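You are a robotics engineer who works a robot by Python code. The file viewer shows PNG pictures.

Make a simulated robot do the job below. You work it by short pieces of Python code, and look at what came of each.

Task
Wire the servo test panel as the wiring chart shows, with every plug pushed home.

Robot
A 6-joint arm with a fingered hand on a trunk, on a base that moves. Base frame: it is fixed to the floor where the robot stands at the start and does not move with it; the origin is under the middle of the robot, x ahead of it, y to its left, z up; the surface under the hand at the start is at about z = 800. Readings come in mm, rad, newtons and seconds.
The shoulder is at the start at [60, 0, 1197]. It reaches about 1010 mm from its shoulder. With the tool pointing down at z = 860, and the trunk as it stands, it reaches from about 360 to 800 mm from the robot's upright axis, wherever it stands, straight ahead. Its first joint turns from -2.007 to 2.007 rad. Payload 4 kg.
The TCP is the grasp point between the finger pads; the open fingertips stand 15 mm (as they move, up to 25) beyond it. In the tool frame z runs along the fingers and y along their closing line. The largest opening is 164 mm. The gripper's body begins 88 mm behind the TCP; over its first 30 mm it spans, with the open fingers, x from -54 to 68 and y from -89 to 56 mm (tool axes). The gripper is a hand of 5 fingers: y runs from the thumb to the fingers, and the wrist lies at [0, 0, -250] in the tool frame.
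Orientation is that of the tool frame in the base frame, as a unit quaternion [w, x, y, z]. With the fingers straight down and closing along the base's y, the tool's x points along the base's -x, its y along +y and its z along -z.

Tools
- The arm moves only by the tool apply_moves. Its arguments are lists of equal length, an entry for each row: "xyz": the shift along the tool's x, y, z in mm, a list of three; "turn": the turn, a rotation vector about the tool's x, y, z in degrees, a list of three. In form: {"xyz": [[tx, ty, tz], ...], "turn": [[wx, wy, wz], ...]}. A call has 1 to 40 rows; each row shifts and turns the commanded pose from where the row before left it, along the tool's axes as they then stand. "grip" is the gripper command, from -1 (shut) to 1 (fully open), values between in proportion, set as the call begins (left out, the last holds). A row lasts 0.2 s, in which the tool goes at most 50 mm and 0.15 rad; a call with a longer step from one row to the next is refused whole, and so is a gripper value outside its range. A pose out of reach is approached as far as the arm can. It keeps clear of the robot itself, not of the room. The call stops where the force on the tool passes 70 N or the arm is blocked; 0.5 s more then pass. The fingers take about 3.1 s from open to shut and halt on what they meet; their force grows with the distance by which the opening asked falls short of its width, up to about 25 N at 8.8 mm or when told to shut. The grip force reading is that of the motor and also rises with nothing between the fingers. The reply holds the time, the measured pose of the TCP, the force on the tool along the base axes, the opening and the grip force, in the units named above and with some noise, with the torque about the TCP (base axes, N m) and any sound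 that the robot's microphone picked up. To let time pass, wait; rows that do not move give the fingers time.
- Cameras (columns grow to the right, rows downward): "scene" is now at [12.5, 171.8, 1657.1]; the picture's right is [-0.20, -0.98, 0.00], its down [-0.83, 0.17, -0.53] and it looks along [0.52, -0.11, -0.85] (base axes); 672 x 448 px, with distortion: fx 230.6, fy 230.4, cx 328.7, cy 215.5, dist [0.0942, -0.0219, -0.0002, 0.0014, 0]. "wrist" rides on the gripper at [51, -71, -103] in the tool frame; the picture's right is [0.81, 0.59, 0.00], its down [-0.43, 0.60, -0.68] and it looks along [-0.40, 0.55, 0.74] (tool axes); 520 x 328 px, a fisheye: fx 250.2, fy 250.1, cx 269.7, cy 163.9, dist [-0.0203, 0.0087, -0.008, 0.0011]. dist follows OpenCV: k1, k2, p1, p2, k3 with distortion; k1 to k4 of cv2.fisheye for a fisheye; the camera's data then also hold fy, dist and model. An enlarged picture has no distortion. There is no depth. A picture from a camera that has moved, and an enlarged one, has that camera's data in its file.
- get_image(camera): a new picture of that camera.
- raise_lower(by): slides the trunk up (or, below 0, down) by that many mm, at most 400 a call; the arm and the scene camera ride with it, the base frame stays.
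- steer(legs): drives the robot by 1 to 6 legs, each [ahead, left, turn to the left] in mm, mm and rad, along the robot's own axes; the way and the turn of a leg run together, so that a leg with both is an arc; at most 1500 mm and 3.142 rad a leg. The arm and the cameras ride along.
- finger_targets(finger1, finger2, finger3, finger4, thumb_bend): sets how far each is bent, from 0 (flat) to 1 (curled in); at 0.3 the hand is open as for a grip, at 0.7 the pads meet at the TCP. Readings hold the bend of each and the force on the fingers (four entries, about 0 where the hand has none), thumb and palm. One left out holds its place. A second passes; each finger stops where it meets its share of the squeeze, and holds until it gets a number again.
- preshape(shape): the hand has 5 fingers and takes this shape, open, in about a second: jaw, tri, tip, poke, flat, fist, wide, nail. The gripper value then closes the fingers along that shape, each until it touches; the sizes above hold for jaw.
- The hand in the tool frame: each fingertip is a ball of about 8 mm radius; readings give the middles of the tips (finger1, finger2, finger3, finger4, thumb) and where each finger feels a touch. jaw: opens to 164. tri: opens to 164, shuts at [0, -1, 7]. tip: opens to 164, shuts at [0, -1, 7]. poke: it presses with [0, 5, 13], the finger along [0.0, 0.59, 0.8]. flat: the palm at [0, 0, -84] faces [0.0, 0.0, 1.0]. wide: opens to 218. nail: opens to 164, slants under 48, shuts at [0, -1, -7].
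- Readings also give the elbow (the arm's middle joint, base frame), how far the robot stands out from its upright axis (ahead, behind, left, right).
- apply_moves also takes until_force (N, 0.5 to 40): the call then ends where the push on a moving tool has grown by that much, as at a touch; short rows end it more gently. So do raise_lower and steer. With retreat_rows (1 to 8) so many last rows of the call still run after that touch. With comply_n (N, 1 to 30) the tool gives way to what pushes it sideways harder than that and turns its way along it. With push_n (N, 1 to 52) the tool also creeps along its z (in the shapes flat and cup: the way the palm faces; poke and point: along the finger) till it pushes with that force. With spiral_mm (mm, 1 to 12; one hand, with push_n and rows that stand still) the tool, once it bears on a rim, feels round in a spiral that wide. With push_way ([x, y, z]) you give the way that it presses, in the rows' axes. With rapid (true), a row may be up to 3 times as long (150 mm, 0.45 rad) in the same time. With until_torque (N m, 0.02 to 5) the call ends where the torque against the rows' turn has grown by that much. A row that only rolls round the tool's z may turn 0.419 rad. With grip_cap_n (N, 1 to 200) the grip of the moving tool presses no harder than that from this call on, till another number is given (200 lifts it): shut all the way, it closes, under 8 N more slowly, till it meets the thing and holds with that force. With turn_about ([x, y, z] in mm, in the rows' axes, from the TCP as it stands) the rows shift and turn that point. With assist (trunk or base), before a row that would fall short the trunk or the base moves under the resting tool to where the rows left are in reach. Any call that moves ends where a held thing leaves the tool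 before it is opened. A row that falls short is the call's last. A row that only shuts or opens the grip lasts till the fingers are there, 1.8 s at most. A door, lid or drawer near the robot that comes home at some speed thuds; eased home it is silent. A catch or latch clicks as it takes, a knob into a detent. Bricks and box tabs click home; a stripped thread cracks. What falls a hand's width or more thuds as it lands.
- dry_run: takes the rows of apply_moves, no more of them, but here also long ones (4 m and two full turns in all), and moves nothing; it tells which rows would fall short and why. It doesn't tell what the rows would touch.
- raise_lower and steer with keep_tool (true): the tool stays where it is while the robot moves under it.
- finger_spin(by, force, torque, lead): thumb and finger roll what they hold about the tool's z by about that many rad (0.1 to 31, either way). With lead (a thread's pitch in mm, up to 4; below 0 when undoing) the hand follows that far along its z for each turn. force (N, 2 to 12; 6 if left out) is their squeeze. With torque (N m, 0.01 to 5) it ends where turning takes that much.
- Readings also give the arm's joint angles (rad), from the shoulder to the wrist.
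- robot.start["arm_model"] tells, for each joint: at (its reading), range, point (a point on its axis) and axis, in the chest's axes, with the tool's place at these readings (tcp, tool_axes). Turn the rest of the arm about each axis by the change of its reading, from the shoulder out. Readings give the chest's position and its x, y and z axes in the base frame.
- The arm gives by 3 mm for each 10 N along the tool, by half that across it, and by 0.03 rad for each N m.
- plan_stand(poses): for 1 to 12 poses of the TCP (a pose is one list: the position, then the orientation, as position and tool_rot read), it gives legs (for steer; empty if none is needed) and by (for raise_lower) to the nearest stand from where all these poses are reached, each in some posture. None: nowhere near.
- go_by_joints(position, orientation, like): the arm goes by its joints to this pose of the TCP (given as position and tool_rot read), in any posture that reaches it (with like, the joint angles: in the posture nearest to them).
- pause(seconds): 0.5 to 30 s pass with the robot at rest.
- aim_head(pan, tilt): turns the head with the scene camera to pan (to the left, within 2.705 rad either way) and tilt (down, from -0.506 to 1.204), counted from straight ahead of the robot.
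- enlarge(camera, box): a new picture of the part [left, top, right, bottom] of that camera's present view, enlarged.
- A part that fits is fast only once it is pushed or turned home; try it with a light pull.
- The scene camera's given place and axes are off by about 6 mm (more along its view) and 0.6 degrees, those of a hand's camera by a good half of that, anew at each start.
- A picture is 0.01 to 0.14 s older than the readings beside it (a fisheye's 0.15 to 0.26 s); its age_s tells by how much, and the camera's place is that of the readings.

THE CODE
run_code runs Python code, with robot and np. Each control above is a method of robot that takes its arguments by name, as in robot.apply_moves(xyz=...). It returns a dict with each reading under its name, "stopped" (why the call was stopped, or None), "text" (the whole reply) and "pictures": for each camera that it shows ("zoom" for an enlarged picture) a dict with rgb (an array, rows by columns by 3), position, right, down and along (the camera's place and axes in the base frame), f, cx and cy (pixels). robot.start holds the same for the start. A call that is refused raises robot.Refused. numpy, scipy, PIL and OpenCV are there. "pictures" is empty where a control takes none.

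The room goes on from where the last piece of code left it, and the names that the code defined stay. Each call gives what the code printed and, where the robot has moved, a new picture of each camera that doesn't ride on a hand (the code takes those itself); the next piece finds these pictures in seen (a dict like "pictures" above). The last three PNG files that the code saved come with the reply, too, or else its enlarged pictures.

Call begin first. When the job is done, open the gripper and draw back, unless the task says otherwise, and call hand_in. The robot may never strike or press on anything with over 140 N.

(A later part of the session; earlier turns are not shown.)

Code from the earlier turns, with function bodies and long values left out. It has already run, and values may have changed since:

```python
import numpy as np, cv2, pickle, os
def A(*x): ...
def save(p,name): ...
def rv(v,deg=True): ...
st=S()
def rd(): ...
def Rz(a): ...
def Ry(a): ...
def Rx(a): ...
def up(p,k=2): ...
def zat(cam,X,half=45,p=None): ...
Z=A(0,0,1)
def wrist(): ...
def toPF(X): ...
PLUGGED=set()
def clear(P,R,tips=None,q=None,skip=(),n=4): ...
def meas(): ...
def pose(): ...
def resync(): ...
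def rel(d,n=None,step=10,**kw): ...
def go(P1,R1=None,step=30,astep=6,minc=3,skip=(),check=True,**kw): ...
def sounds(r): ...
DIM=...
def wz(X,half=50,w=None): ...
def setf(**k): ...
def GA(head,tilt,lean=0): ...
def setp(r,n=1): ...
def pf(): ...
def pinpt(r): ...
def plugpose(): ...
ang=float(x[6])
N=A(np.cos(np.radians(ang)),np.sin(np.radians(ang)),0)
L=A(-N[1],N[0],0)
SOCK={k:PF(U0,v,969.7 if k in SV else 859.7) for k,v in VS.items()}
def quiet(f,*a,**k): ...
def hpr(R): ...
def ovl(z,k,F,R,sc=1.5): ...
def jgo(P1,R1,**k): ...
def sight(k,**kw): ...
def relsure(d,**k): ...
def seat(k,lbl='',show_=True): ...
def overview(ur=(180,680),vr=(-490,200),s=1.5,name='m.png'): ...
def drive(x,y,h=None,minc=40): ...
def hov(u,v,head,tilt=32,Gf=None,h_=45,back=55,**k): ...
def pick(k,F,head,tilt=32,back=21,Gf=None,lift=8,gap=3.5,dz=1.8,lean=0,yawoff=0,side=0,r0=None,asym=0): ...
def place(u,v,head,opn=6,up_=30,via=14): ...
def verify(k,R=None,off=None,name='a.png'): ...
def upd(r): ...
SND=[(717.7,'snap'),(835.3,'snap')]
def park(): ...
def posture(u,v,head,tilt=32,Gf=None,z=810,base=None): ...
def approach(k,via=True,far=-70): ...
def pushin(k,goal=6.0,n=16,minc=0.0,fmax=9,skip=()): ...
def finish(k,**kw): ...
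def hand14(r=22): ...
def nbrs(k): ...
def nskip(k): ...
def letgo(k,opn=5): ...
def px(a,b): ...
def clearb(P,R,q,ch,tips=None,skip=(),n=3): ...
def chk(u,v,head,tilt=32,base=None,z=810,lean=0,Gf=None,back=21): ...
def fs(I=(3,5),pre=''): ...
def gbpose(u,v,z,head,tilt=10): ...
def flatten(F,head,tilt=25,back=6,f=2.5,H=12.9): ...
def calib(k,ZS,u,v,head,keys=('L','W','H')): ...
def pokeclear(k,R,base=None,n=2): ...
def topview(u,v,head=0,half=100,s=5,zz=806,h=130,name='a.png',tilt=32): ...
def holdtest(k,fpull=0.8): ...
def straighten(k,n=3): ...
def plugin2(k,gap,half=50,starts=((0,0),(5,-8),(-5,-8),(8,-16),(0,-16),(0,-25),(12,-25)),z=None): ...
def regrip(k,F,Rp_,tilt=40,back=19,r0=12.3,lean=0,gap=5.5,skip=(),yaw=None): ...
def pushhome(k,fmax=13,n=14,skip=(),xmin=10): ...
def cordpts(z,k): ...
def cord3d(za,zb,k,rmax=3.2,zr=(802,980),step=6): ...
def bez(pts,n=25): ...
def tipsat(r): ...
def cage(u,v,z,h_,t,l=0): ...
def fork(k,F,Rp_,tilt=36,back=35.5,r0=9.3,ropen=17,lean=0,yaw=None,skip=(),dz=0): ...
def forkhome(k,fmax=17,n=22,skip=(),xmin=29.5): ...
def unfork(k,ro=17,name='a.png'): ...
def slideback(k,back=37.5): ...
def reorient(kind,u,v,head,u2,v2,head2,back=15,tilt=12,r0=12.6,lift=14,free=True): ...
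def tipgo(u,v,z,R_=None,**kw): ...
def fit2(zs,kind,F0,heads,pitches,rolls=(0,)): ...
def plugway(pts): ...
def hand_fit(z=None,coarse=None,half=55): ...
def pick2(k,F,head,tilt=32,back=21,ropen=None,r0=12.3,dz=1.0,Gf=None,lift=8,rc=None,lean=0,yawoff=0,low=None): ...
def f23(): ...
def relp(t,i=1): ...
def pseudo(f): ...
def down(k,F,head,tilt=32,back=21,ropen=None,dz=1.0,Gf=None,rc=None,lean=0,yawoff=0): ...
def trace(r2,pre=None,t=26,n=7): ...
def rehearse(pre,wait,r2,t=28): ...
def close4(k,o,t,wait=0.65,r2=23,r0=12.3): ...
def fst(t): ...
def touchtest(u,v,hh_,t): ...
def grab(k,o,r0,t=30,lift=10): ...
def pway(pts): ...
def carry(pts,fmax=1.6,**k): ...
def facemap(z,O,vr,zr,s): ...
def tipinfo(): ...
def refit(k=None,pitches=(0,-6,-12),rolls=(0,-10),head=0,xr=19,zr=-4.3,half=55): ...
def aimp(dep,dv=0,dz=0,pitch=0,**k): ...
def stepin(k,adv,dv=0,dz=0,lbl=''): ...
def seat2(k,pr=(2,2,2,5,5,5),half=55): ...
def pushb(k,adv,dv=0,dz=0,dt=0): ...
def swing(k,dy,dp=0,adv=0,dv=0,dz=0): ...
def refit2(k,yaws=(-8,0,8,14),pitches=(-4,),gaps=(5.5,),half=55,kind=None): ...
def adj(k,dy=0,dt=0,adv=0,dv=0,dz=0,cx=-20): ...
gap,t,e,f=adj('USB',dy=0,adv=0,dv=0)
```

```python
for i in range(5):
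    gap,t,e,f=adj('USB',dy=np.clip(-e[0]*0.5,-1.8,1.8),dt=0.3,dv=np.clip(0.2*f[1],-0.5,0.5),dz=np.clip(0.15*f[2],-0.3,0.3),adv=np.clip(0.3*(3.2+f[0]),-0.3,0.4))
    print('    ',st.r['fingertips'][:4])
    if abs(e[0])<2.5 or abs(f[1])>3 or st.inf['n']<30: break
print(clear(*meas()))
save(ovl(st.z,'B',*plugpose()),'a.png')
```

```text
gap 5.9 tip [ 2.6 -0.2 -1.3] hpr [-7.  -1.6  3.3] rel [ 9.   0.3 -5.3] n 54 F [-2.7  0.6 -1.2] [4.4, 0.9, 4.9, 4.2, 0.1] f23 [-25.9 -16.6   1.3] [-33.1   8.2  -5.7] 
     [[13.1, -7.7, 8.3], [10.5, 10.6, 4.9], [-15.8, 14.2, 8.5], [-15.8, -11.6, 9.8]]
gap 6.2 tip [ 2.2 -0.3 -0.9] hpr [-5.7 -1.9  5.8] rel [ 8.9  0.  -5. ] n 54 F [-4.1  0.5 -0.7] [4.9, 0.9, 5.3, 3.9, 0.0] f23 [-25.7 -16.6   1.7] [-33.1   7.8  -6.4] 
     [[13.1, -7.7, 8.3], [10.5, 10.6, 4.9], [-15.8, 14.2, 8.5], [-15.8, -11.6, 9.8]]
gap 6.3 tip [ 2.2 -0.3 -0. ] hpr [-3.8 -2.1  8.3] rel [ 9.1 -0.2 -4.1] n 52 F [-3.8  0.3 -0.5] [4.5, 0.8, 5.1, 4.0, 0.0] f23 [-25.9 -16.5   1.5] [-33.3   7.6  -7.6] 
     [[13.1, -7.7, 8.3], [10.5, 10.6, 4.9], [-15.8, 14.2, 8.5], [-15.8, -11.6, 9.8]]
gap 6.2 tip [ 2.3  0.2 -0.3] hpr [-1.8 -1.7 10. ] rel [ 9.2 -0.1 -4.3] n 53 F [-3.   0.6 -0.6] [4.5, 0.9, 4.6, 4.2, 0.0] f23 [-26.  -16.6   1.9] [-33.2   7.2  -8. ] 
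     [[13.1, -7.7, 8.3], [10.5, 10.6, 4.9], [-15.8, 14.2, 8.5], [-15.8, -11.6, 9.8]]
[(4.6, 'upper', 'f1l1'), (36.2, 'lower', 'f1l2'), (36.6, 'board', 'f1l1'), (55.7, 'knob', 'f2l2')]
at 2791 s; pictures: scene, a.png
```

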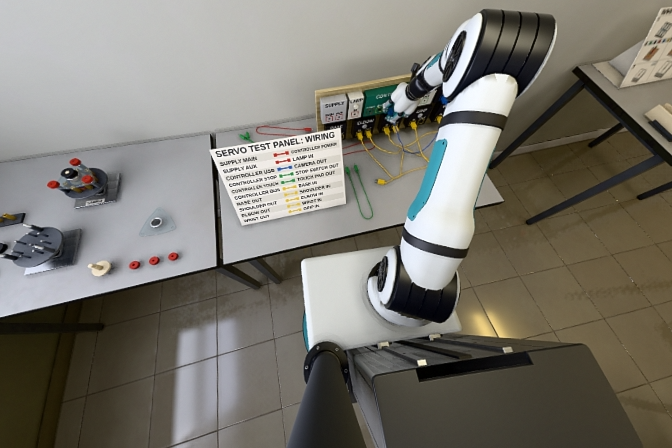

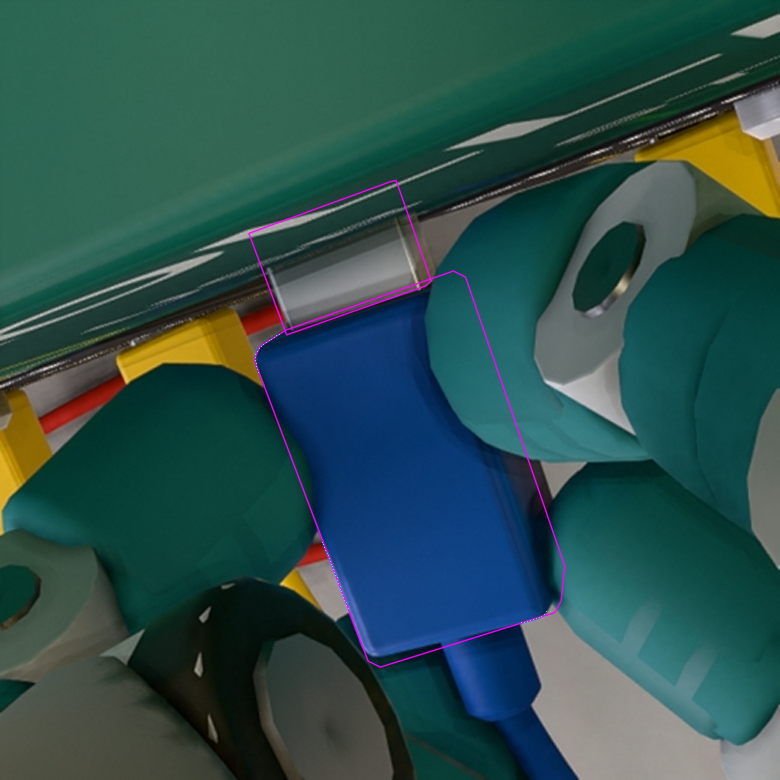

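```python
st.snd=False
Fp,Rp_=plugpose(); e=hpr(Rp_); P,R=pose(); st.Rh=R.T@(Rz(ang+e[0])@Ry(e[1])@Rx(2))
def seat2r(k,pr=(2,2,2,1.5,5,5)): return seat2(k,pr=pr)
for i in range(7):
    quiet(rel,N*1.2+L*np.clip(0.15*f[1],-0.4,0.4)+Z*np.clip(0.12*f[2],-0.3,0.3),n=2,filt=0); rd()
    gap,t,e,f=seat2r('USB'); c=clear(*meas())[0]
    print('    ',st.r['fingertips'][:4],c)
    if st.snd or f[0]<-14 or abs(f[1])>4 or abs(f[2])>4 or max(abs(e[:2]))>9 or st.inf['n']<30 or c[0]<-1: break
save(ovl(st.z,'B',*plugpose()),'a.png')
```

```text
gap 5.2 tip [ 3.3 -0.3 -0.8] hpr [-3.3 -4.1  2.6] rel [ 8.9  0.3 -5.4] n 50 F [-3.4 -0.5 -1.2] [5.0, 0.9, 4.6, 3.7, 0.1] f23 [-25.5 -17.    1.5] [-33.6   7.7  -4.8] 
     [[13.1, -7.7, 8.3], [10.5, 10.6, 4.9], [-15.8, 14.2, 8.5], [-15.8, -11.6, 9.8]] (4.6, 'upper', 'f1l1')
gap 4.5 tip [ 3.9 -0.4 -0.6] hpr [-3.3 -5.1  3. ] rel [ 8.7  0.3 -5.3] n 53 F [-5.1  0.  -1.2] [4.8, 0.9, 5.3, 4.0, 0.1] f23 [-25.3 -16.4   1.9] [-34.    6.4  -5. ] 
     [[13.1, -7.7, 8.3], [9.9, 10.4, 4.9], [-14.7, 15.1, 8.7], [-15.8, -11.6, 9.8]] (4.3, 'upper', 'f1l1')
gap 11.2 tip [ -2.8   7.7 -22.2] hpr [-1.  -6.2  3. ] rel [ -0.7   6.9 -26.3] n 32 F [-6.   0.  -0.9] [6.4, 0.1, 5.0, 2.8, 0.0] f23 [-23.1 -27.4  15.1] [-26.6  -5.8  17.5] 
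     [[13.7, -8.3, 8.7], [13.3, 21.3, 9.7], [-8.3, 18.9, 6.6], [-15.8, -9.3, 9.0]] (2.0, 'upper', 'f1l2')
gap 9.6 tip [ -1.2   7.5 -22. ] hpr [-3.4 -7.6 -2.1] rel [ -1.9   8.3 -26.6] n 30 F [-7.3  0.2 -0.4] [4.1, 0.0, 5.5, 3.9, 0.0] f23 [-19.4 -25.6  17.2] [-24.5   0.2  17.9] 
     [[12.2, -8.5, 6.8], [9.8, 16.2, 7.4], [-16.4, 14.9, 8.0], [-16.0, -12.1, 9.9]] (2.8, 'upper', 'f1l2')
gap 8.2 tip [ -0.3   8.6 -20.1] hpr [ -2.3 -23.1  -2.2] rel [ -8.6  10.7 -25. ] n 48 F [-6.8 -0.2 -0.4] [4.7, 2.3, 8.3, 2.4, 0.1] f23 [-11.9 -29.5  22.2] [-19.9 -10.   23.8] 
     [[14.3, -9.0, 7.2], [13.4, 14.6, 7.2], [-7.5, 18.0, 7.1], [-15.5, -10.3, 9.9]] (-0.3, 'upper', 'f1l1')
at 2798 s; pictures: scene, a.png
```

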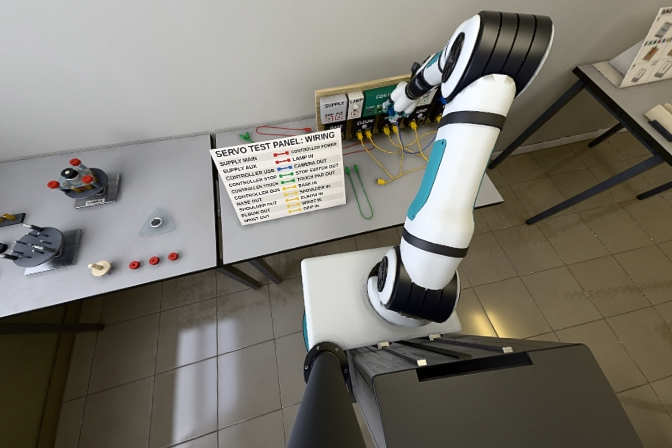

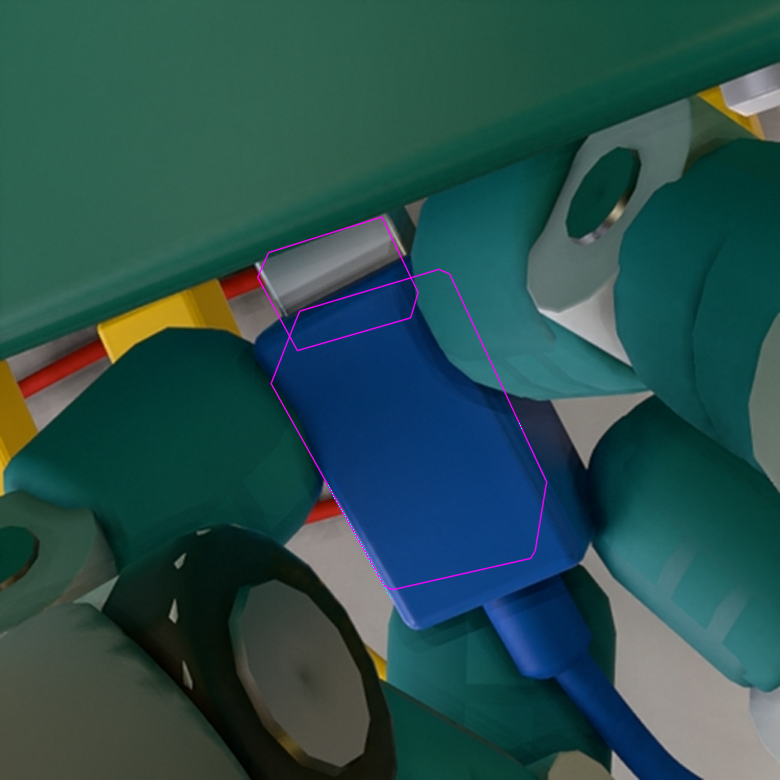

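```python
rd(); fst(29); print(st.r.get('touch'))
refit2('USB',yaws=(0,6,12),pitches=(-6,3),gaps=(4.5,)); seat2('USB')
save(ovl(st.z,'B',*plugpose()),'a.png')
for i in range(3): rd(); print(st.r['fingertips'][:4],st.r['finger forces'][:5],np.round(toPF(st.r['mean force']),1))
```

```text
[4.3, 2.5, 9.0, 2.7] [13.5 16.5 -8.9] [ -7.9  20.  -10.1] [14.1, -9.8, 6.6] [-14.2, -11.6, 9.6] [-8.15, -1.92, -1.06]
[[7.9, -9.2, 7.0], [5.6, 12.6, 7.0], [-7.1, 14.2, 7.5], [-8.8, -9.8, 10.0], None]
0 -6 4.5 -> [ 6.6 -4.4  4. ] [-1.3  1.  -1.5] 77 0.022
0 3 4.5 -> [ 4.2 22.4  0.1] [-3.7 -0.6 -0.8] 56 0.067
6 -6 4.5 -> [ 6.2 -5.5 -0.8] [-4.4  0.1 -1. ] 54 0.014
6 3 4.5 -> [9.1 1.1 2.8] [-4.4  0.2 -0.9] 53 0.007
12 -6 4.5 -> [ 6.6 -4.6 -0.2] [-4.4  0.1 -1. ] 53 0.011
12 3 4.5 -> [9.4 2.2 3.4] [-4.5  0.2 -0.8] 54 0.014
gap 3.3 tip [ 5.1  1.7 -0.6] hpr [ 6.8 -4.1 -0.5] rel [ 6.6  1.  -5.9] n 69 F [-8.3 -1.1 -1.1] [4.3, 2.5, 9.0, 2.7, 0.1] f23 [-28.4 -16.3  -3.8] [-33.4   4.7  -5.1] 
[[14.1, -9.8, 6.6], [13.5, 14.2, 7.6], [-7.9, 17.8, 6.9], [-14.2, -11.6, 9.6]] [4.5, 2.6, 9.0, 2.5, 0.1] [-8.5 -1.3 -0.7]
[[14.1, -9.8, 6.6], [13.5, 14.2, 7.6], [-7.9, 17.8, 6.9], [-14.2, -11.6, 9.6]] [4.5, 2.5, 9.1, 2.5, 0.1] [-8.2 -1.3 -1. ]
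[[14.1, -9.8, 6.6], [13.5, 14.2, 7.6], [-7.9, 17.8, 6.9], [-14.2, -11.6, 9.6]] [4.5, 2.4, 9.0, 2.5, 0.0] [-8.3 -1.5 -1.2]
at 2800 s; pictures: scene, a.png
```

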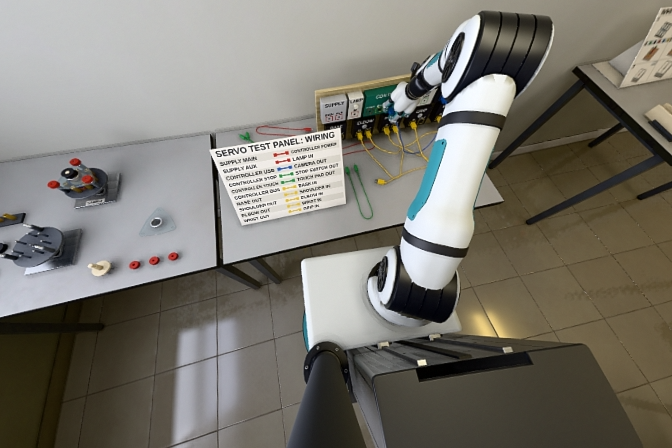

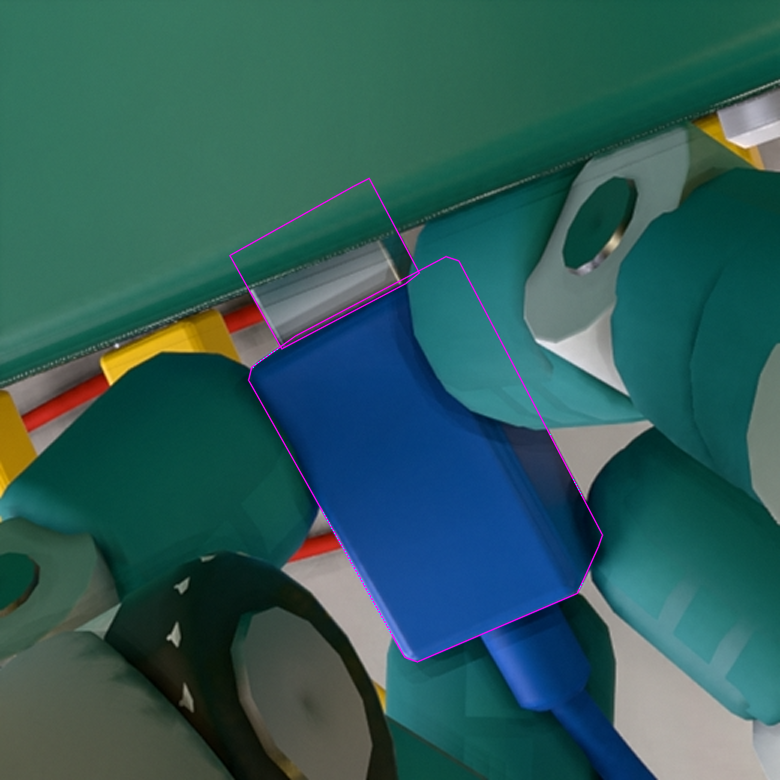

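```python
st.snd=False
for i in range(4):
    P,R=pose(); c=st.T; Q=rv(Z*(-0.8))
    quiet(go,c+Q@(P-c)+N*1.0+L*np.clip(0.1*f[1],-0.3,0.3),Q@R,check=False,step=1.2,astep=1.5,filt=0); rd()
    quiet(refit2,'USB',yaws=(-6,0,6),pitches=(-4,),gaps=(4.5,1.5)); gap,t,e,f=seat2r('USB'); c=clear(*meas())[0]
    print('    ',st.r['fingertips'][:4],c)
    if st.snd or f[0]<-15 or abs(f[1])>4.5 or abs(f[2])>4.5 or max(abs(e[:2]))>12 or st.inf['n']<30: break
print(SND[-3:] if isinstance(SND,list) else SND)
save(ovl(st.z,'B',*plugpose()),'a.png')
```

```text
gap 2.8 tip [ 5.6  1.6 -0.7] hpr [ 6.3 -3.5 -0.3] rel [ 6.5  0.9 -5.9] n 66 F [-9.4 -1.7 -1. ] [4.5, 2.6, 9.6, 2.6, 0.0] f23 [-28.2 -16.2  -4. ] [-33.2   4.9  -5.5] 
     [[14.1, -9.8, 6.6], [13.5, 14.2, 7.6], [-7.9, 17.8, 6.9], [-14.2, -11.6, 9.6]] (1.0, 'upper', 'f1l2')
gap 3.1 tip [ 5.2  5.9 -1.9] hpr [ -0.1 -13.1   6.1] rel [ 3.5  4.1 -8.5] n 74 F [-9.6 -0.  -0.7] [5.4, 0.0, 8.6, 4.7, 0.1] f23 [-25.6 -18.6   6.3] [-31.7   6.2   0.7] 
     [[12.8, -9.1, 7.5], [8.4, 13.5, 6.2], [-17.5, 16.1, 8.5], [-16.6, -12.4, 10.9]] (-0.1, 'upper', 'f1l2')
[(1518.9, 'snap'), (1631.1, 'snap'), (2244.5, 'thud')]
at 2802 s; pictures: scene, a.png
```

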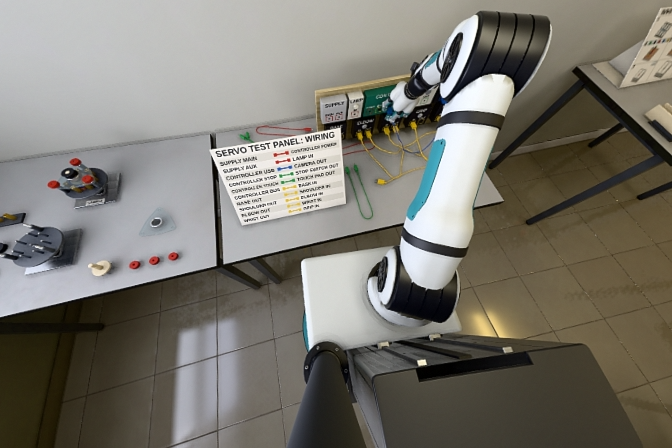

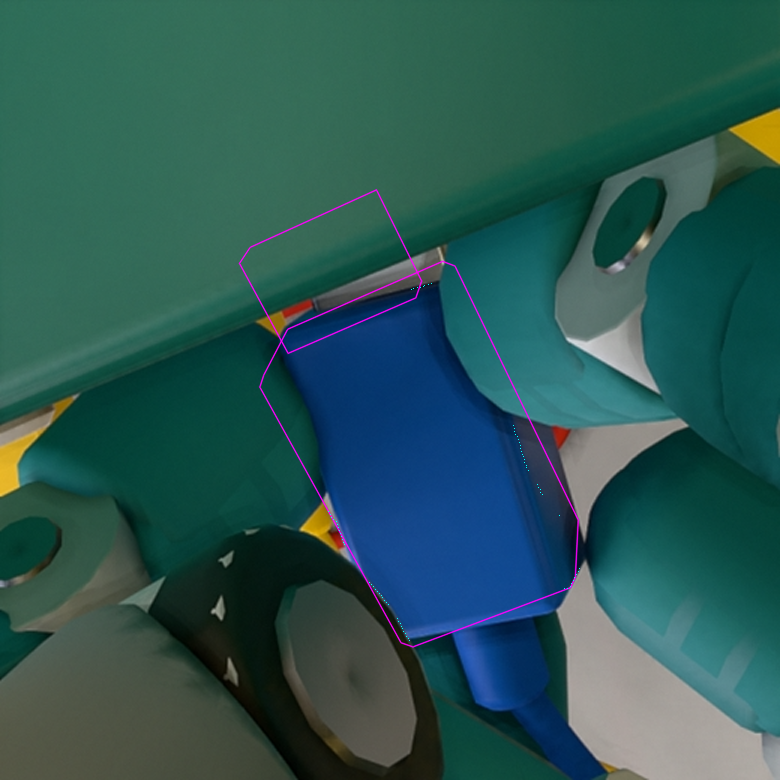

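```python
st.snd=False; ims=[]
for i in range(4):
    quiet(rel,N*1.0+L*np.clip(0.1*f[1],-0.3,0.3),n=2,filt=0); rd()
    f=toPF(st.r['mean force']); print(np.round(f,1),st.r['finger forces'][:5],st.r['fingertips'][:4],st.r.get('touch'),st.snd)
    z=wz(st.T-N*15,55); ims.append(z['rgb'])
    if st.snd or f[0]<-15 or abs(f[1])>4.5 or abs(f[2])>4.5: break
save(np.hstack(ims[-2:]),'a.png')
```

```text
[-11.3  -0.1  -0.4] [5.5, 0.0, 9.6, 5.6, 0.0] [[12.6, -8.1, 7.6], [8.4, 13.5, 6.2], [-17.5, 16.1, 8.5], [-18.0, -12.6, 10.2]] [[5.7, -9.8, 6.7], None, [-15.1, 11.9, 9.5], [-12.2, -11.8, 12.9], None] False
[-12.   -0.4  -0.7] [5.5, 0.1, 9.7, 5.9, 0.1] [[12.6, -8.1, 7.6], [8.4, 13.5, 6.2], [-17.5, 16.1, 8.5], [-18.0, -12.6, 10.2]] [[5.8, -9.2, 7.0], None, [-15.1, 11.7, 9.7], [-12.0, -12.4, 13.2], None] False
[-9.8 -0.9  0.8] [7.6, 0.1, 8.3, 6.6, 0.0] [[12.5, -7.5, 6.8], [11.4, 14.2, 6.6], [-13.1, 19.8, 9.0], [-16.0, -10.2, 9.7]] [[9.5, -10.2, 9.2], None, [-12.2, 14.6, 10.3], [-12.0, -10.4, 13.3], None] False
[-13.5  -1.8  -0.3] [7.9, 0.0, 11.0, 8.6, 0.0] [[10.4, -7.5, 7.0], [11.4, 14.2, 6.6], [-15.4, 16.7, 8.3], [-16.5, -11.0, 10.2]] [[8.5, -10.6, 9.0], None, [-13.9, 13.5, 8.9], [-12.4, -12.0, 14.2], None] False
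at 2806 s; pictures: scene, a.png
```

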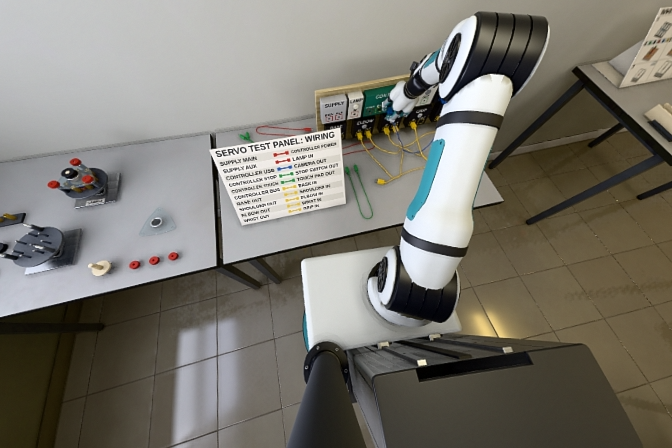

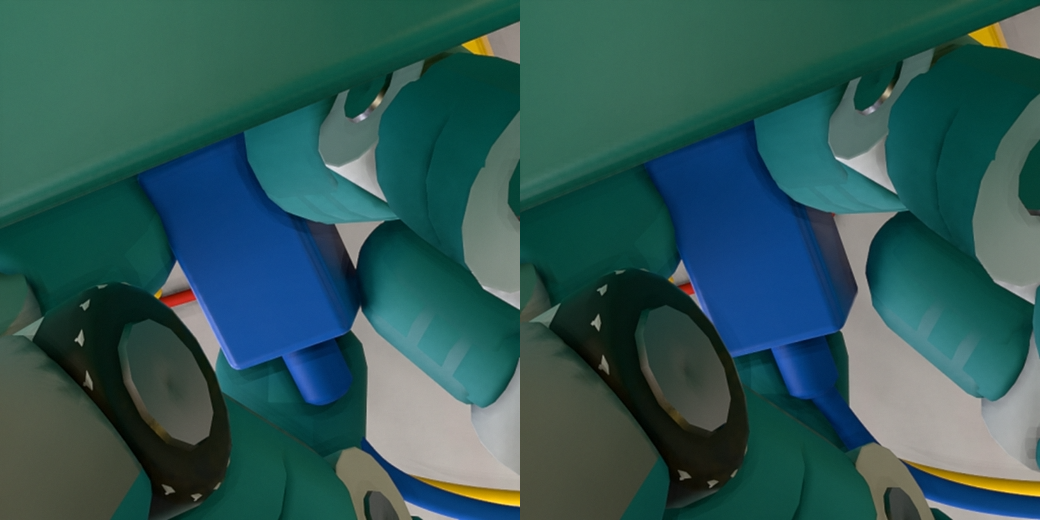

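```python
rd(); f=toPF(st.r['mean force']); T0=st.T.copy(); st.T=T0-N*0.25*f[0]
refit2('USB',yaws=(-6,0),pitches=(-4,4,10),gaps=(3,)); st.T=T0; seat2r('USB')
P,R=pose(); print('tips rel socket',[np.round(toPF(P+R@A(t)-st.T+N*0.25*f[0]),1) for t in st.r['fingertips'][:4]])
print(hpr(R@GA(0,0).T@Rz(ang)))
save(ovl(st.z,'B',*plugpose()),'a.png')
z=zat('scene',SOCK['USB']-N*15,half=12); save(z,'b.png')
```

```text
-6 -4 3 -> [ 0.7 -5.  -0.5] [-3.   1.7 -0.8] 11 0.042
-6 4 3 -> [-0.8  3.   0.3] [-3.   1.  -0.5] 19 0.023
-6 10 3 -> [0.9 9.3 1.5] [-2.8  4.3  0.1] 27 0.021
0 -4 3 -> [-1.9 -2.4 11.9] [-3.   2.1 -1. ] 29 0.078
0 4 3 -> [-19.9 -34.1   7.3] [-2.1  1.2 -0.7] 21 0.02
0 10 3 -> [2.7 9.4 0.4] [-3.   0.9 -0.2] 19 0.038
gap 2.8 tip [ 5.6  4.4 -1.3] hpr [0.9 9.3 1.5] rel [ 4.9  2.5 -2.2] n 28 F [-14.3  -1.7  -0.7] [8.1, 0.0, 11.1, 8.7, 0.0] f23 [-22.3 -20.6  -9.3] [-26.9   5.5 -14.5] 
tips rel socket [array([ -7.3, -12. ,   4. ]), array([-26.1, -16.4,  -6.1]), array([-31.7,   9.7,  -9.7]), array([-7.1, 15.2,  1.9])]
[ 10.31 -28.86  -2.35]
at 2807 s; pictures: scene, a.png, b.png
```

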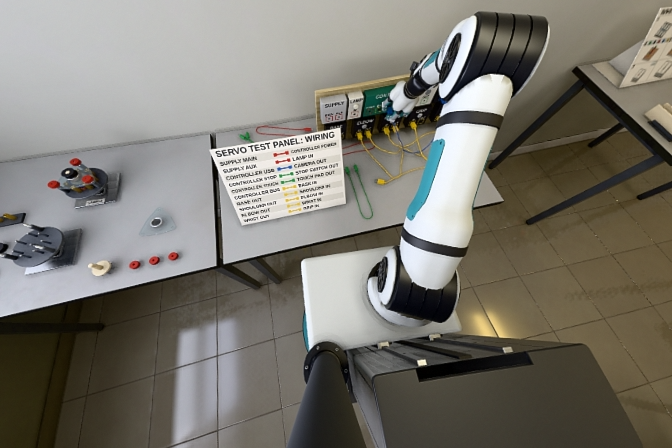

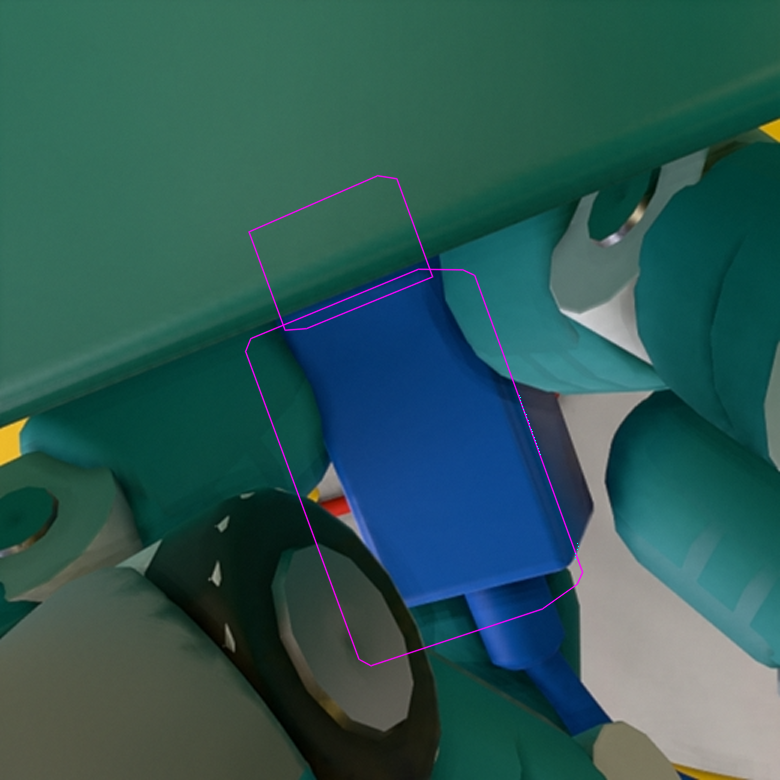

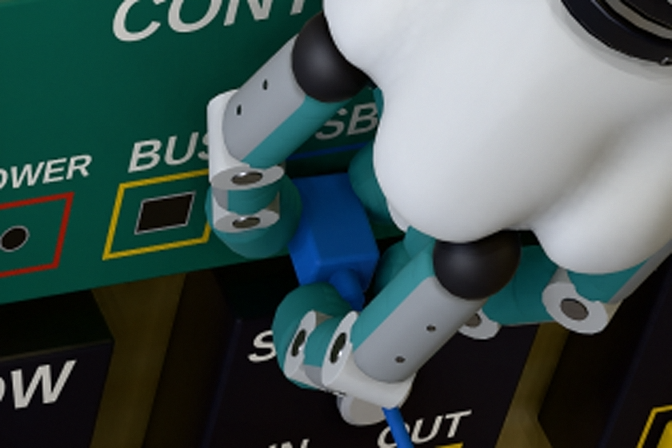

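```python
print(SND[-3:]); print(pseudo(sounds)); print(pseudo(upd))
st.T=T0-N*0.25*f[0]
refit2('USB',yaws=(-6,0,5),pitches=(-6,0,6),gaps=(0.5,)); st.T=T0
save(ovl(st.z,'B',*plugpose()),'a.png')
```

```text
[(1518.9, 'snap'), (1631.1, 'snap'), (2244.5, 'thud')]
  swap
  r 'text' [] .split|self '\n' ()1 get_iter l swap lis0 swap get_iter for_iter =>l 'sound' l contains JT 'heard' l contains JT 'click' l contains JT J l list_app J end_for swap =>l ret  swap =>l reraise
  'position' r contains JF
  r st =>r
  'heard' r contains JF SND .append|self r 'time' [] r 'heard' [] tup2 ()1 True st =>snd print '!! heard' r 'heard' [] r 'time' [] ()3
  r ret 
-6 -6 0.5 -> [ -1.6 -10.5  -2.7] [0.3 1.8 0.7] 39 0.054
-6 0 0.5 -> [-3.8 -1.   5.2] [ 0.2  1.3 -1.8] 38 0.026
-6 6 0.5 -> [-3.  -0.8  1.3] [ 0.5  0.9 -0.8] 23 0.02
0 -6 0.5 -> [-4.3 -4.9  2.1] [ 0.2  1.  -0.6] 34 0.029
0 0 0.5 -> [-3.3 -2.4  4.1] [ 0.5  1.1 -0.8] 33 0.024
0 6 0.5 -> [-2.2 -2.3  4.3] [ 0.5  1.5 -0.8] 36 0.036
5 -6 0.5 -> [ 5. -6.  0.] [-0.5  0.8 -0.8] 0 9
5 0 0.5 -> [-3.4 -2.4  4.2] [ 0.5  1.1 -0.8] 35 0.016
5 6 0.5 -> [-3.4 -2.8  4. ] [ 0.4  1.2 -0.9] 34 0.027
at 2807 s; pictures: a.png
```

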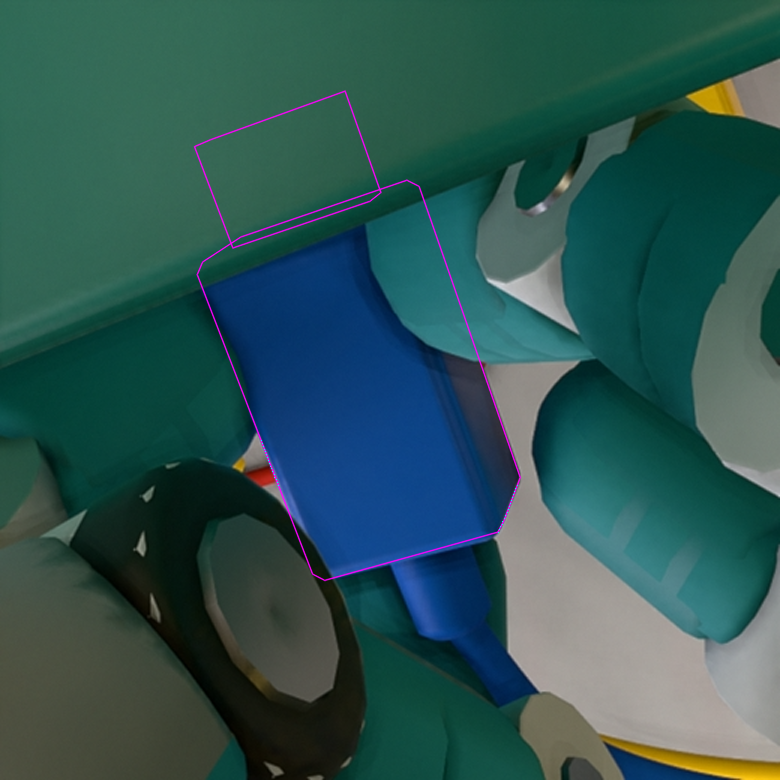

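```python
st.snd=False
setp(21); rd(); print(np.round(toPF(st.r['mean force']),1),st.r['finger forces'][:5],st.r['fingertips'][:4],st.snd)
ims=[wz(st.T-N*15,55)['rgb']]
for i in range(3):
    relsure(-N*2.2-Z*0.4,n=2,filt=0); rd(); print(np.round(toPF(st.r['mean force']),1),st.r['finger forces'][:5],st.r['fingertips'][1:3],st.snd)
ims.append(wz(st.T-N*15,55)['rgb'])
save(np.hstack(ims),'b.png')
refit2('USB',yaws=(-5,2),pitches=(-6,0),gaps=(0.5,3)); seat2('USB')
save(ovl(st.z,'B',*plugpose()),'a.png')
```

```text
!! heard snap 2808.0
[-17.4   3.1  -3.4] [10.2, 0.6, 9.0, 0.0, 0.0] [[15.5, -10.0, 5.1], [8.8, 14.4, 5.9], [-14.6, 13.8, 6.0], [-22.3, -7.0, 6.7]] True
[-16.1   2.5  -2.7] [9.0, 0.5, 8.3, 0.1, 0.0] [[8.8, 14.4, 5.9], [-14.4, 11.7, 6.4]] True
[-6.7  0.6 -1.9] [6.2, 1.1, 3.8, 0.0, 0.1] [[6.9, 12.7, 5.5], [-13.2, 14.1, 6.2]] True
[-2.9 -0.6 -1.4] [0.4, 0.1, 0.3, 0.0, 0.1] [[17.6, 18.3, 9.5], [-6.6, 20.3, 8.2]] True
-5 -6 0.5 -> [-0.3  2.  37.5] [ 0.2  0.  -1. ] 142 0.024
-5 -6 3 -> [-4.2 -7.  -3.2] [-1.6 -0.9 -0.3] 122 0.019
-5 0 0.5 -> [-0.7  1.   2. ] [ 0.3 -0.3 -1.1] 143 0.022
-5 0 3 -> [-2.2 -2.5 -0.5] [-1.5 -0.5 -0.8] 120 0.018
2 -6 0.5 -> [0.1 2.9 5.9] [ 0.  -1.2  1.3] 142 0.022
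2 -6 3 -> [ 8.  19.9 -7.6] [ -0.1  12.2 -30.3] 143 0.039
2 0 0.5 -> [15.2 32.5 26.7] [-3.   1.1 -1. ] 144 0.025
2 0 3 -> [  4.4  12.4 -36.2] [  7.    7.6 -17.5] 143 0.033
gap 0.6 tip [ 7.9 -0.6 -0.9] hpr [-0.1  2.4  3.3] rel [13.2 -2.  -2.3] n 148 F [-2.9 -0.6 -1.4] [0.4, 0.1, 0.3, 0.0, 0.1] f23 [-29.9 -23.2 -11. ] [-36.1   0.2 -13.3] SND
at 2813 s; pictures: scene, b.png, a.png
```

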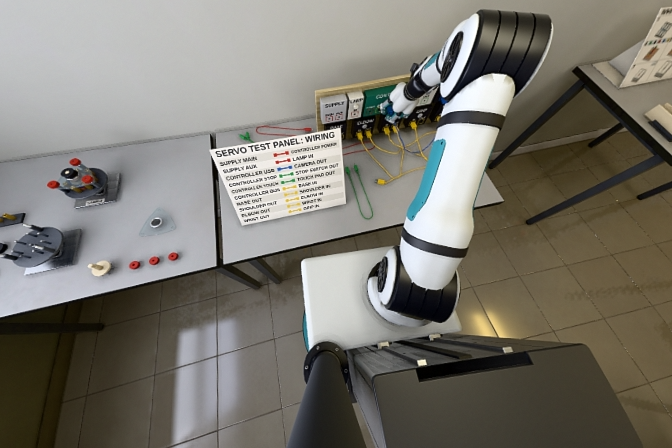

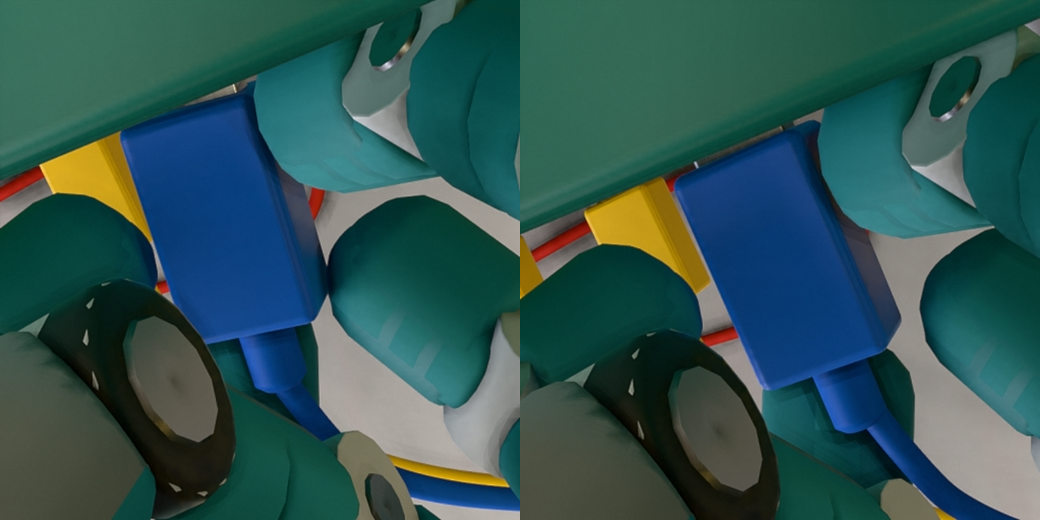

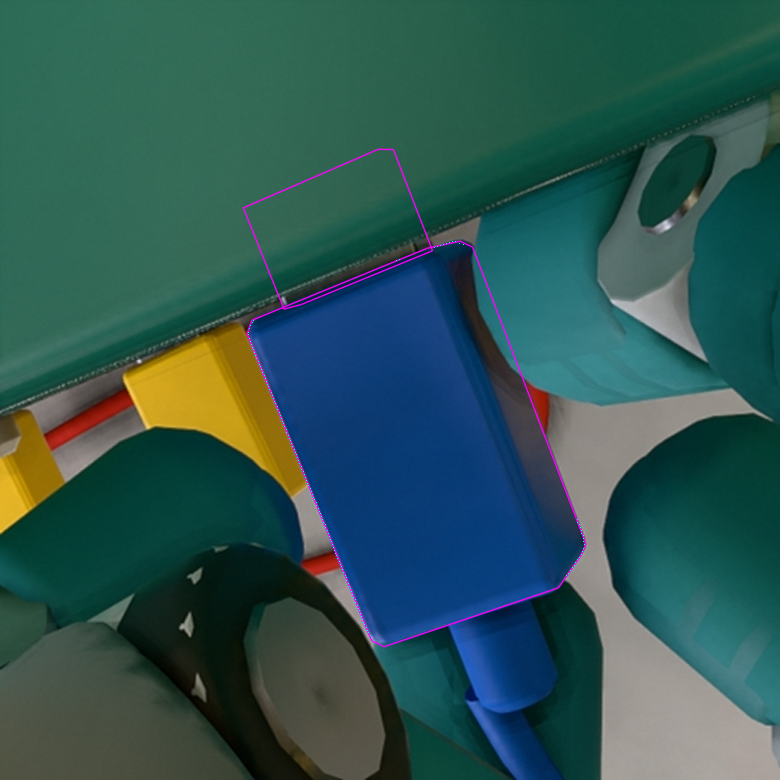

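```python
PLUGGED.add('USB')
relsure(-N*5-Z*1.5,n=2,filt=0); rd(); print(np.round(toPF(st.r['mean force']),1),st.r['finger forces'])
setf(f1=26,f4=26,f2=38,f3=38); rd(); print(np.round(toPF(st.r['mean force']),1),st.r['finger forces'],st.r['fingertips'])
w=wrist(); save(up(w,2),'w.png')
```

```text
[-0.3 -0.4  0. ] [0.0, 0.0, 0.0, 0.0, 0.0, 0.1]
[0.4 0.2 0.1] [0.0, 0.1, 0.0, 0.0, 0.0, 0.1] [[25.0, -8.6, 7.3], [23.0, 31.4, 7.1], [-22.8, 29.7, 6.1], [-24.5, -7.4, 6.8], [0.1, 28.3, -40.3]]
at 2816 s; pictures: scene, w.png
```

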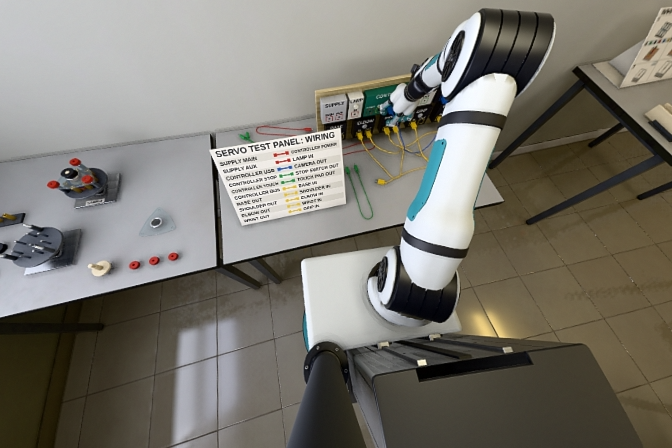

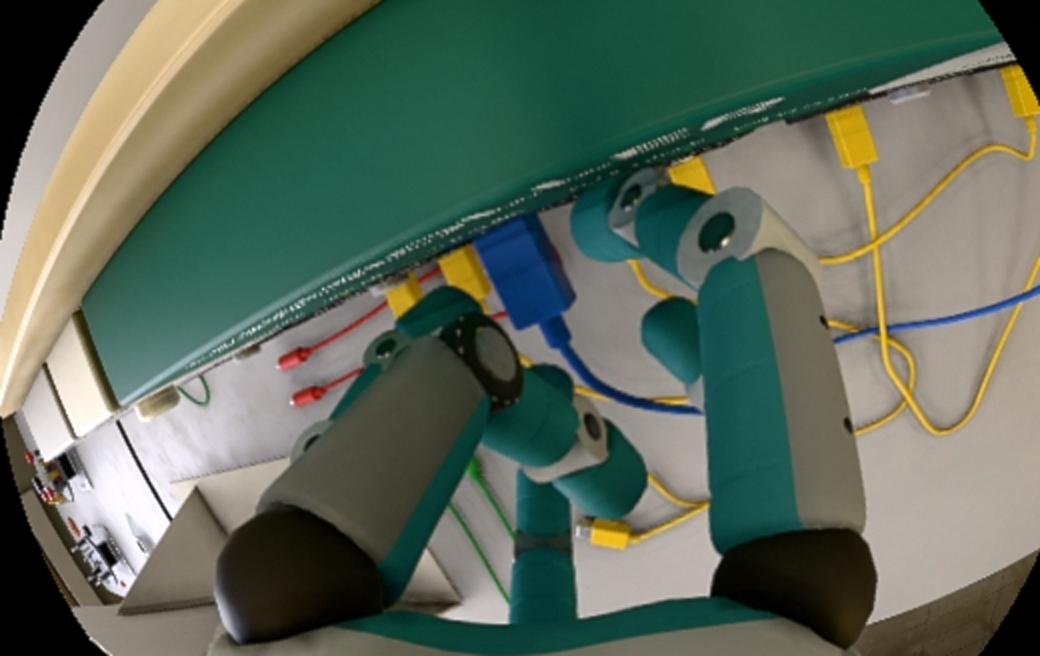

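```python
relsure(-N*12+Z*28,step=6); relsure(-N*70+Z*25,step=15); rd(); print(np.round(toPF(st.r['mean force']),1))
hand14(20)
print(pseudo(verify)); print(pseudo(plugin2))
def look_at(k,tilt=36,yaw=0,back=60,dz=14):
    R=GA(yaw,tilt); go(SOCK[k]-N*back+Z*dz-R@pinpt(15),R); rd(); resync()
    st.sk=None; quiet(sight,k)
    F_,R_,im,n=plugin2(k,0.0,starts=((0,-1),(0,-6),(4,-3),(-4,-3)))
    return F_,R_,im
F1,R1,im1=look_at('USB')
F2,R2,im2=look_at('CAM')
save(np.hstack([im1,im2])[::1,::1] if im1.shape[1]<640 else cv2.resize(np.hstack([im1,im2]),(1280,640)),'a.png')
```

```text
[ 0.3 -0.2  0.1]
  R JNN GA 0 32 ()2 J R =>R SOCK k [] N 75 * - Z 25 * + R pinpt 15 ()1 @ - off JNN 0 J off + =>P
  jgo P, R ()2 rd ()0 None st =>sk sight k ()1 plugin k KIND k [] DIM KIND k [] [] 'Lm' [] ()3 unpack_s =>F1, R1 =>im
  name to_bool JF save im, name ()2
  F1 st .T - neg N @ ret 
  KIND k [] =>kind DIM kind [] 'Lm' [] =>Lm st .T N Lm, gap - * 0.5 * + L 0.4 * + Z 0.6 * - =>piv, z copy to_bool JT wz st .T N gap 12 + * - half ()2 =>z lis0 =>out
  starts get_iter for_iter unpack_s =>h_, p_ end_for
  Rz ang h_ + ()1 Ry p_ ()1 @ =>R0, piv R0 None None sli2 0 tup2 [] gap, Lm gap - 0.5 * + * - =>F0
  edgefit z, kind F0, R0 (3, 0.7, 0.7, 2, 8, 8) (20, 12, 7, 4, 3) ('prior', 'it') ()6 unpack_s =>F, Rp_ =>inf np .linalg .norm|self F, F0 - ()1 5 < copy to_bool JF inf 'rms' [] 0.06 < =>ok
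  out .append|self inf 'n' [] ok * len out ()1 F, Rp_ inf, z 'pts' [] tup6 ()1
  ok to_bool JT J inf 'n' [] 230 bool(>) JT J inf 'rms' [] 0.035 bool(<) JT J J
  max out <fn> ('key',) ()2 unpack_s =>n =>_ =>F, Rp_ =>inf, z 'pts' => print 'in socket: front' toPF F st .T - ()1 'hpr' hpr Rp_ ()1 n inf 'rms' [] ()6
  F, Rp_ ovl z, kind F, Rp_ 1.0 ()5 n tup4 ret 
in socket: front [-0.54 -0.11 -0.49] hpr [3.83 0.54 0.03] 171 0.026
in socket: front [-0.98  0.8  -0.89] hpr [-5.2  -2.25  0.08] 310 0.032
at 2832 s; pictures: scene, a.png
```

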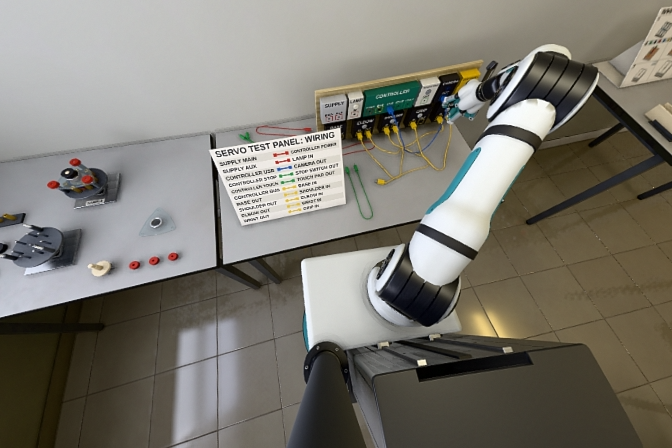

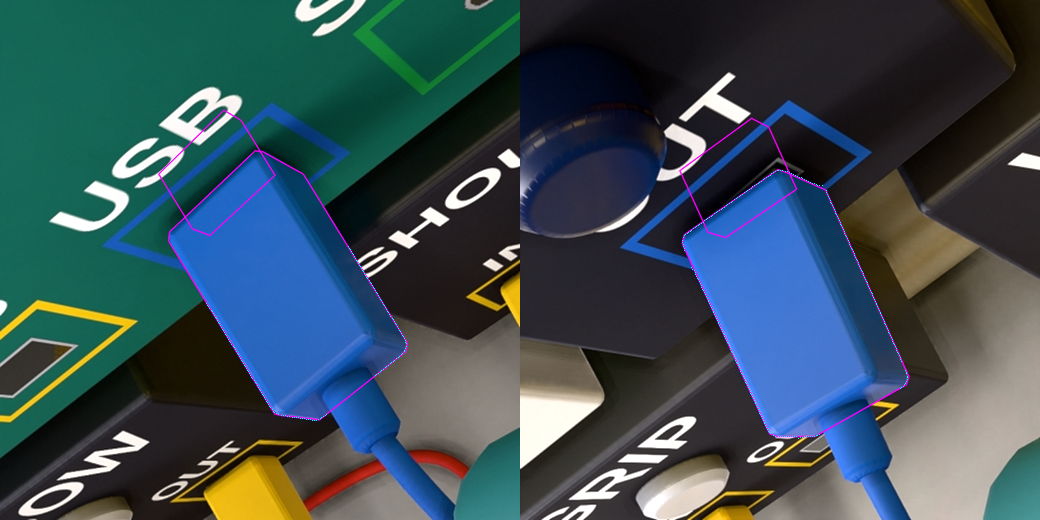

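```python
fork('CAM',F2,R2,skip=('plugCAM',))
st.snd=False
for i in range(9):
    gap,t,e=seat('CAM',show_=False); f=toPF(st.r['mean force'])
    print('gap %.1f'%gap,np.round(e,1),np.round(st.rel,1),np.round(f,1),pf(),st.inf['n'],clear(*meas(),skip=('plugCAM',))[0])
    if f[0]<-11 or st.rel[0]<29.5 or abs(st.rel[2])>5.5 or st.inf['n']<50: break
    quiet(rel,N*1.1+L*np.clip(np.radians(e[0])*35*0.35+0.1*f[1],-1,1)+Z*np.clip(-np.radians(e[1])*35*0.35+0.08*f[2],-1,1),n=2,filt=0); rd()
print(st.snd)
print(unfork('CAM'))
```

```text
f1[12.34  1.17  7.  ] F=4.0 t=[10.4, -6.7, 14.5] f4[10.18 -0.05  7.  ] F=3.4 t=[-7.2, -6.7, 15.6] ft [-0.5, -1.3, 0.1]
fork gap 1.0 tip [ 7.44 -0.02 -0.25] hpr [-3.18 -3.62 -0.45] pinch [35.86  0.44 -0.41] F [-0.49 -0.27  0.12] (4.0, 3.4) face q25 0.4 0.8
gap 0.9 [-3.3 -3.8 -1.1] [36.   0.7 -0.9] [-0.5 -0.3  0.1] (4.0, 3.4) 212 (16.0, 'cam', 'f5l0')
gap 1.4 [-1.  -3.4 -0.6] [36.3  1.2 -0.9] [-1.2 -0.1  0. ] (4.6, 3.7) 221 (17.1, 'cam', 'f5l0')
gap 1.3 [-0.3 -2.9 -1.1] [35.8  0.9 -1.2] [-3.  -0.3  0.1] (4.9, 3.7) 220 (16.2, 'cam', 'f5l0')
gap 1.1 [ 0.4 -2.1 -1.8] [35.7  0.2 -1.2] [-3.7 -0.5 -0.8] (5.0, 4.0) 217 (14.8, 'cam', 'f5l0')
gap 1.0 [ 0.4 -1.2 -2.2] [35.6 -0.2 -0. ] [-4.8 -0.5 -0.4] (6.4, 4.0) 216 (13.8, 'cam', 'f5l0')
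gap 0.8 [-5.6 -1.4 -1.9] [34.4  1.4 -0.9] [-11.2   0.3  -0.7] (7.9, 8.4) 205 (15.8, 'cam', 'f5l0')
False
in socket: front [-0.23  0.8  -0.81] hpr [-3.61  0.94 -2.55] 310 0.031
0.2306245084052569
at 2845 s; pictures: scene, a.png
```

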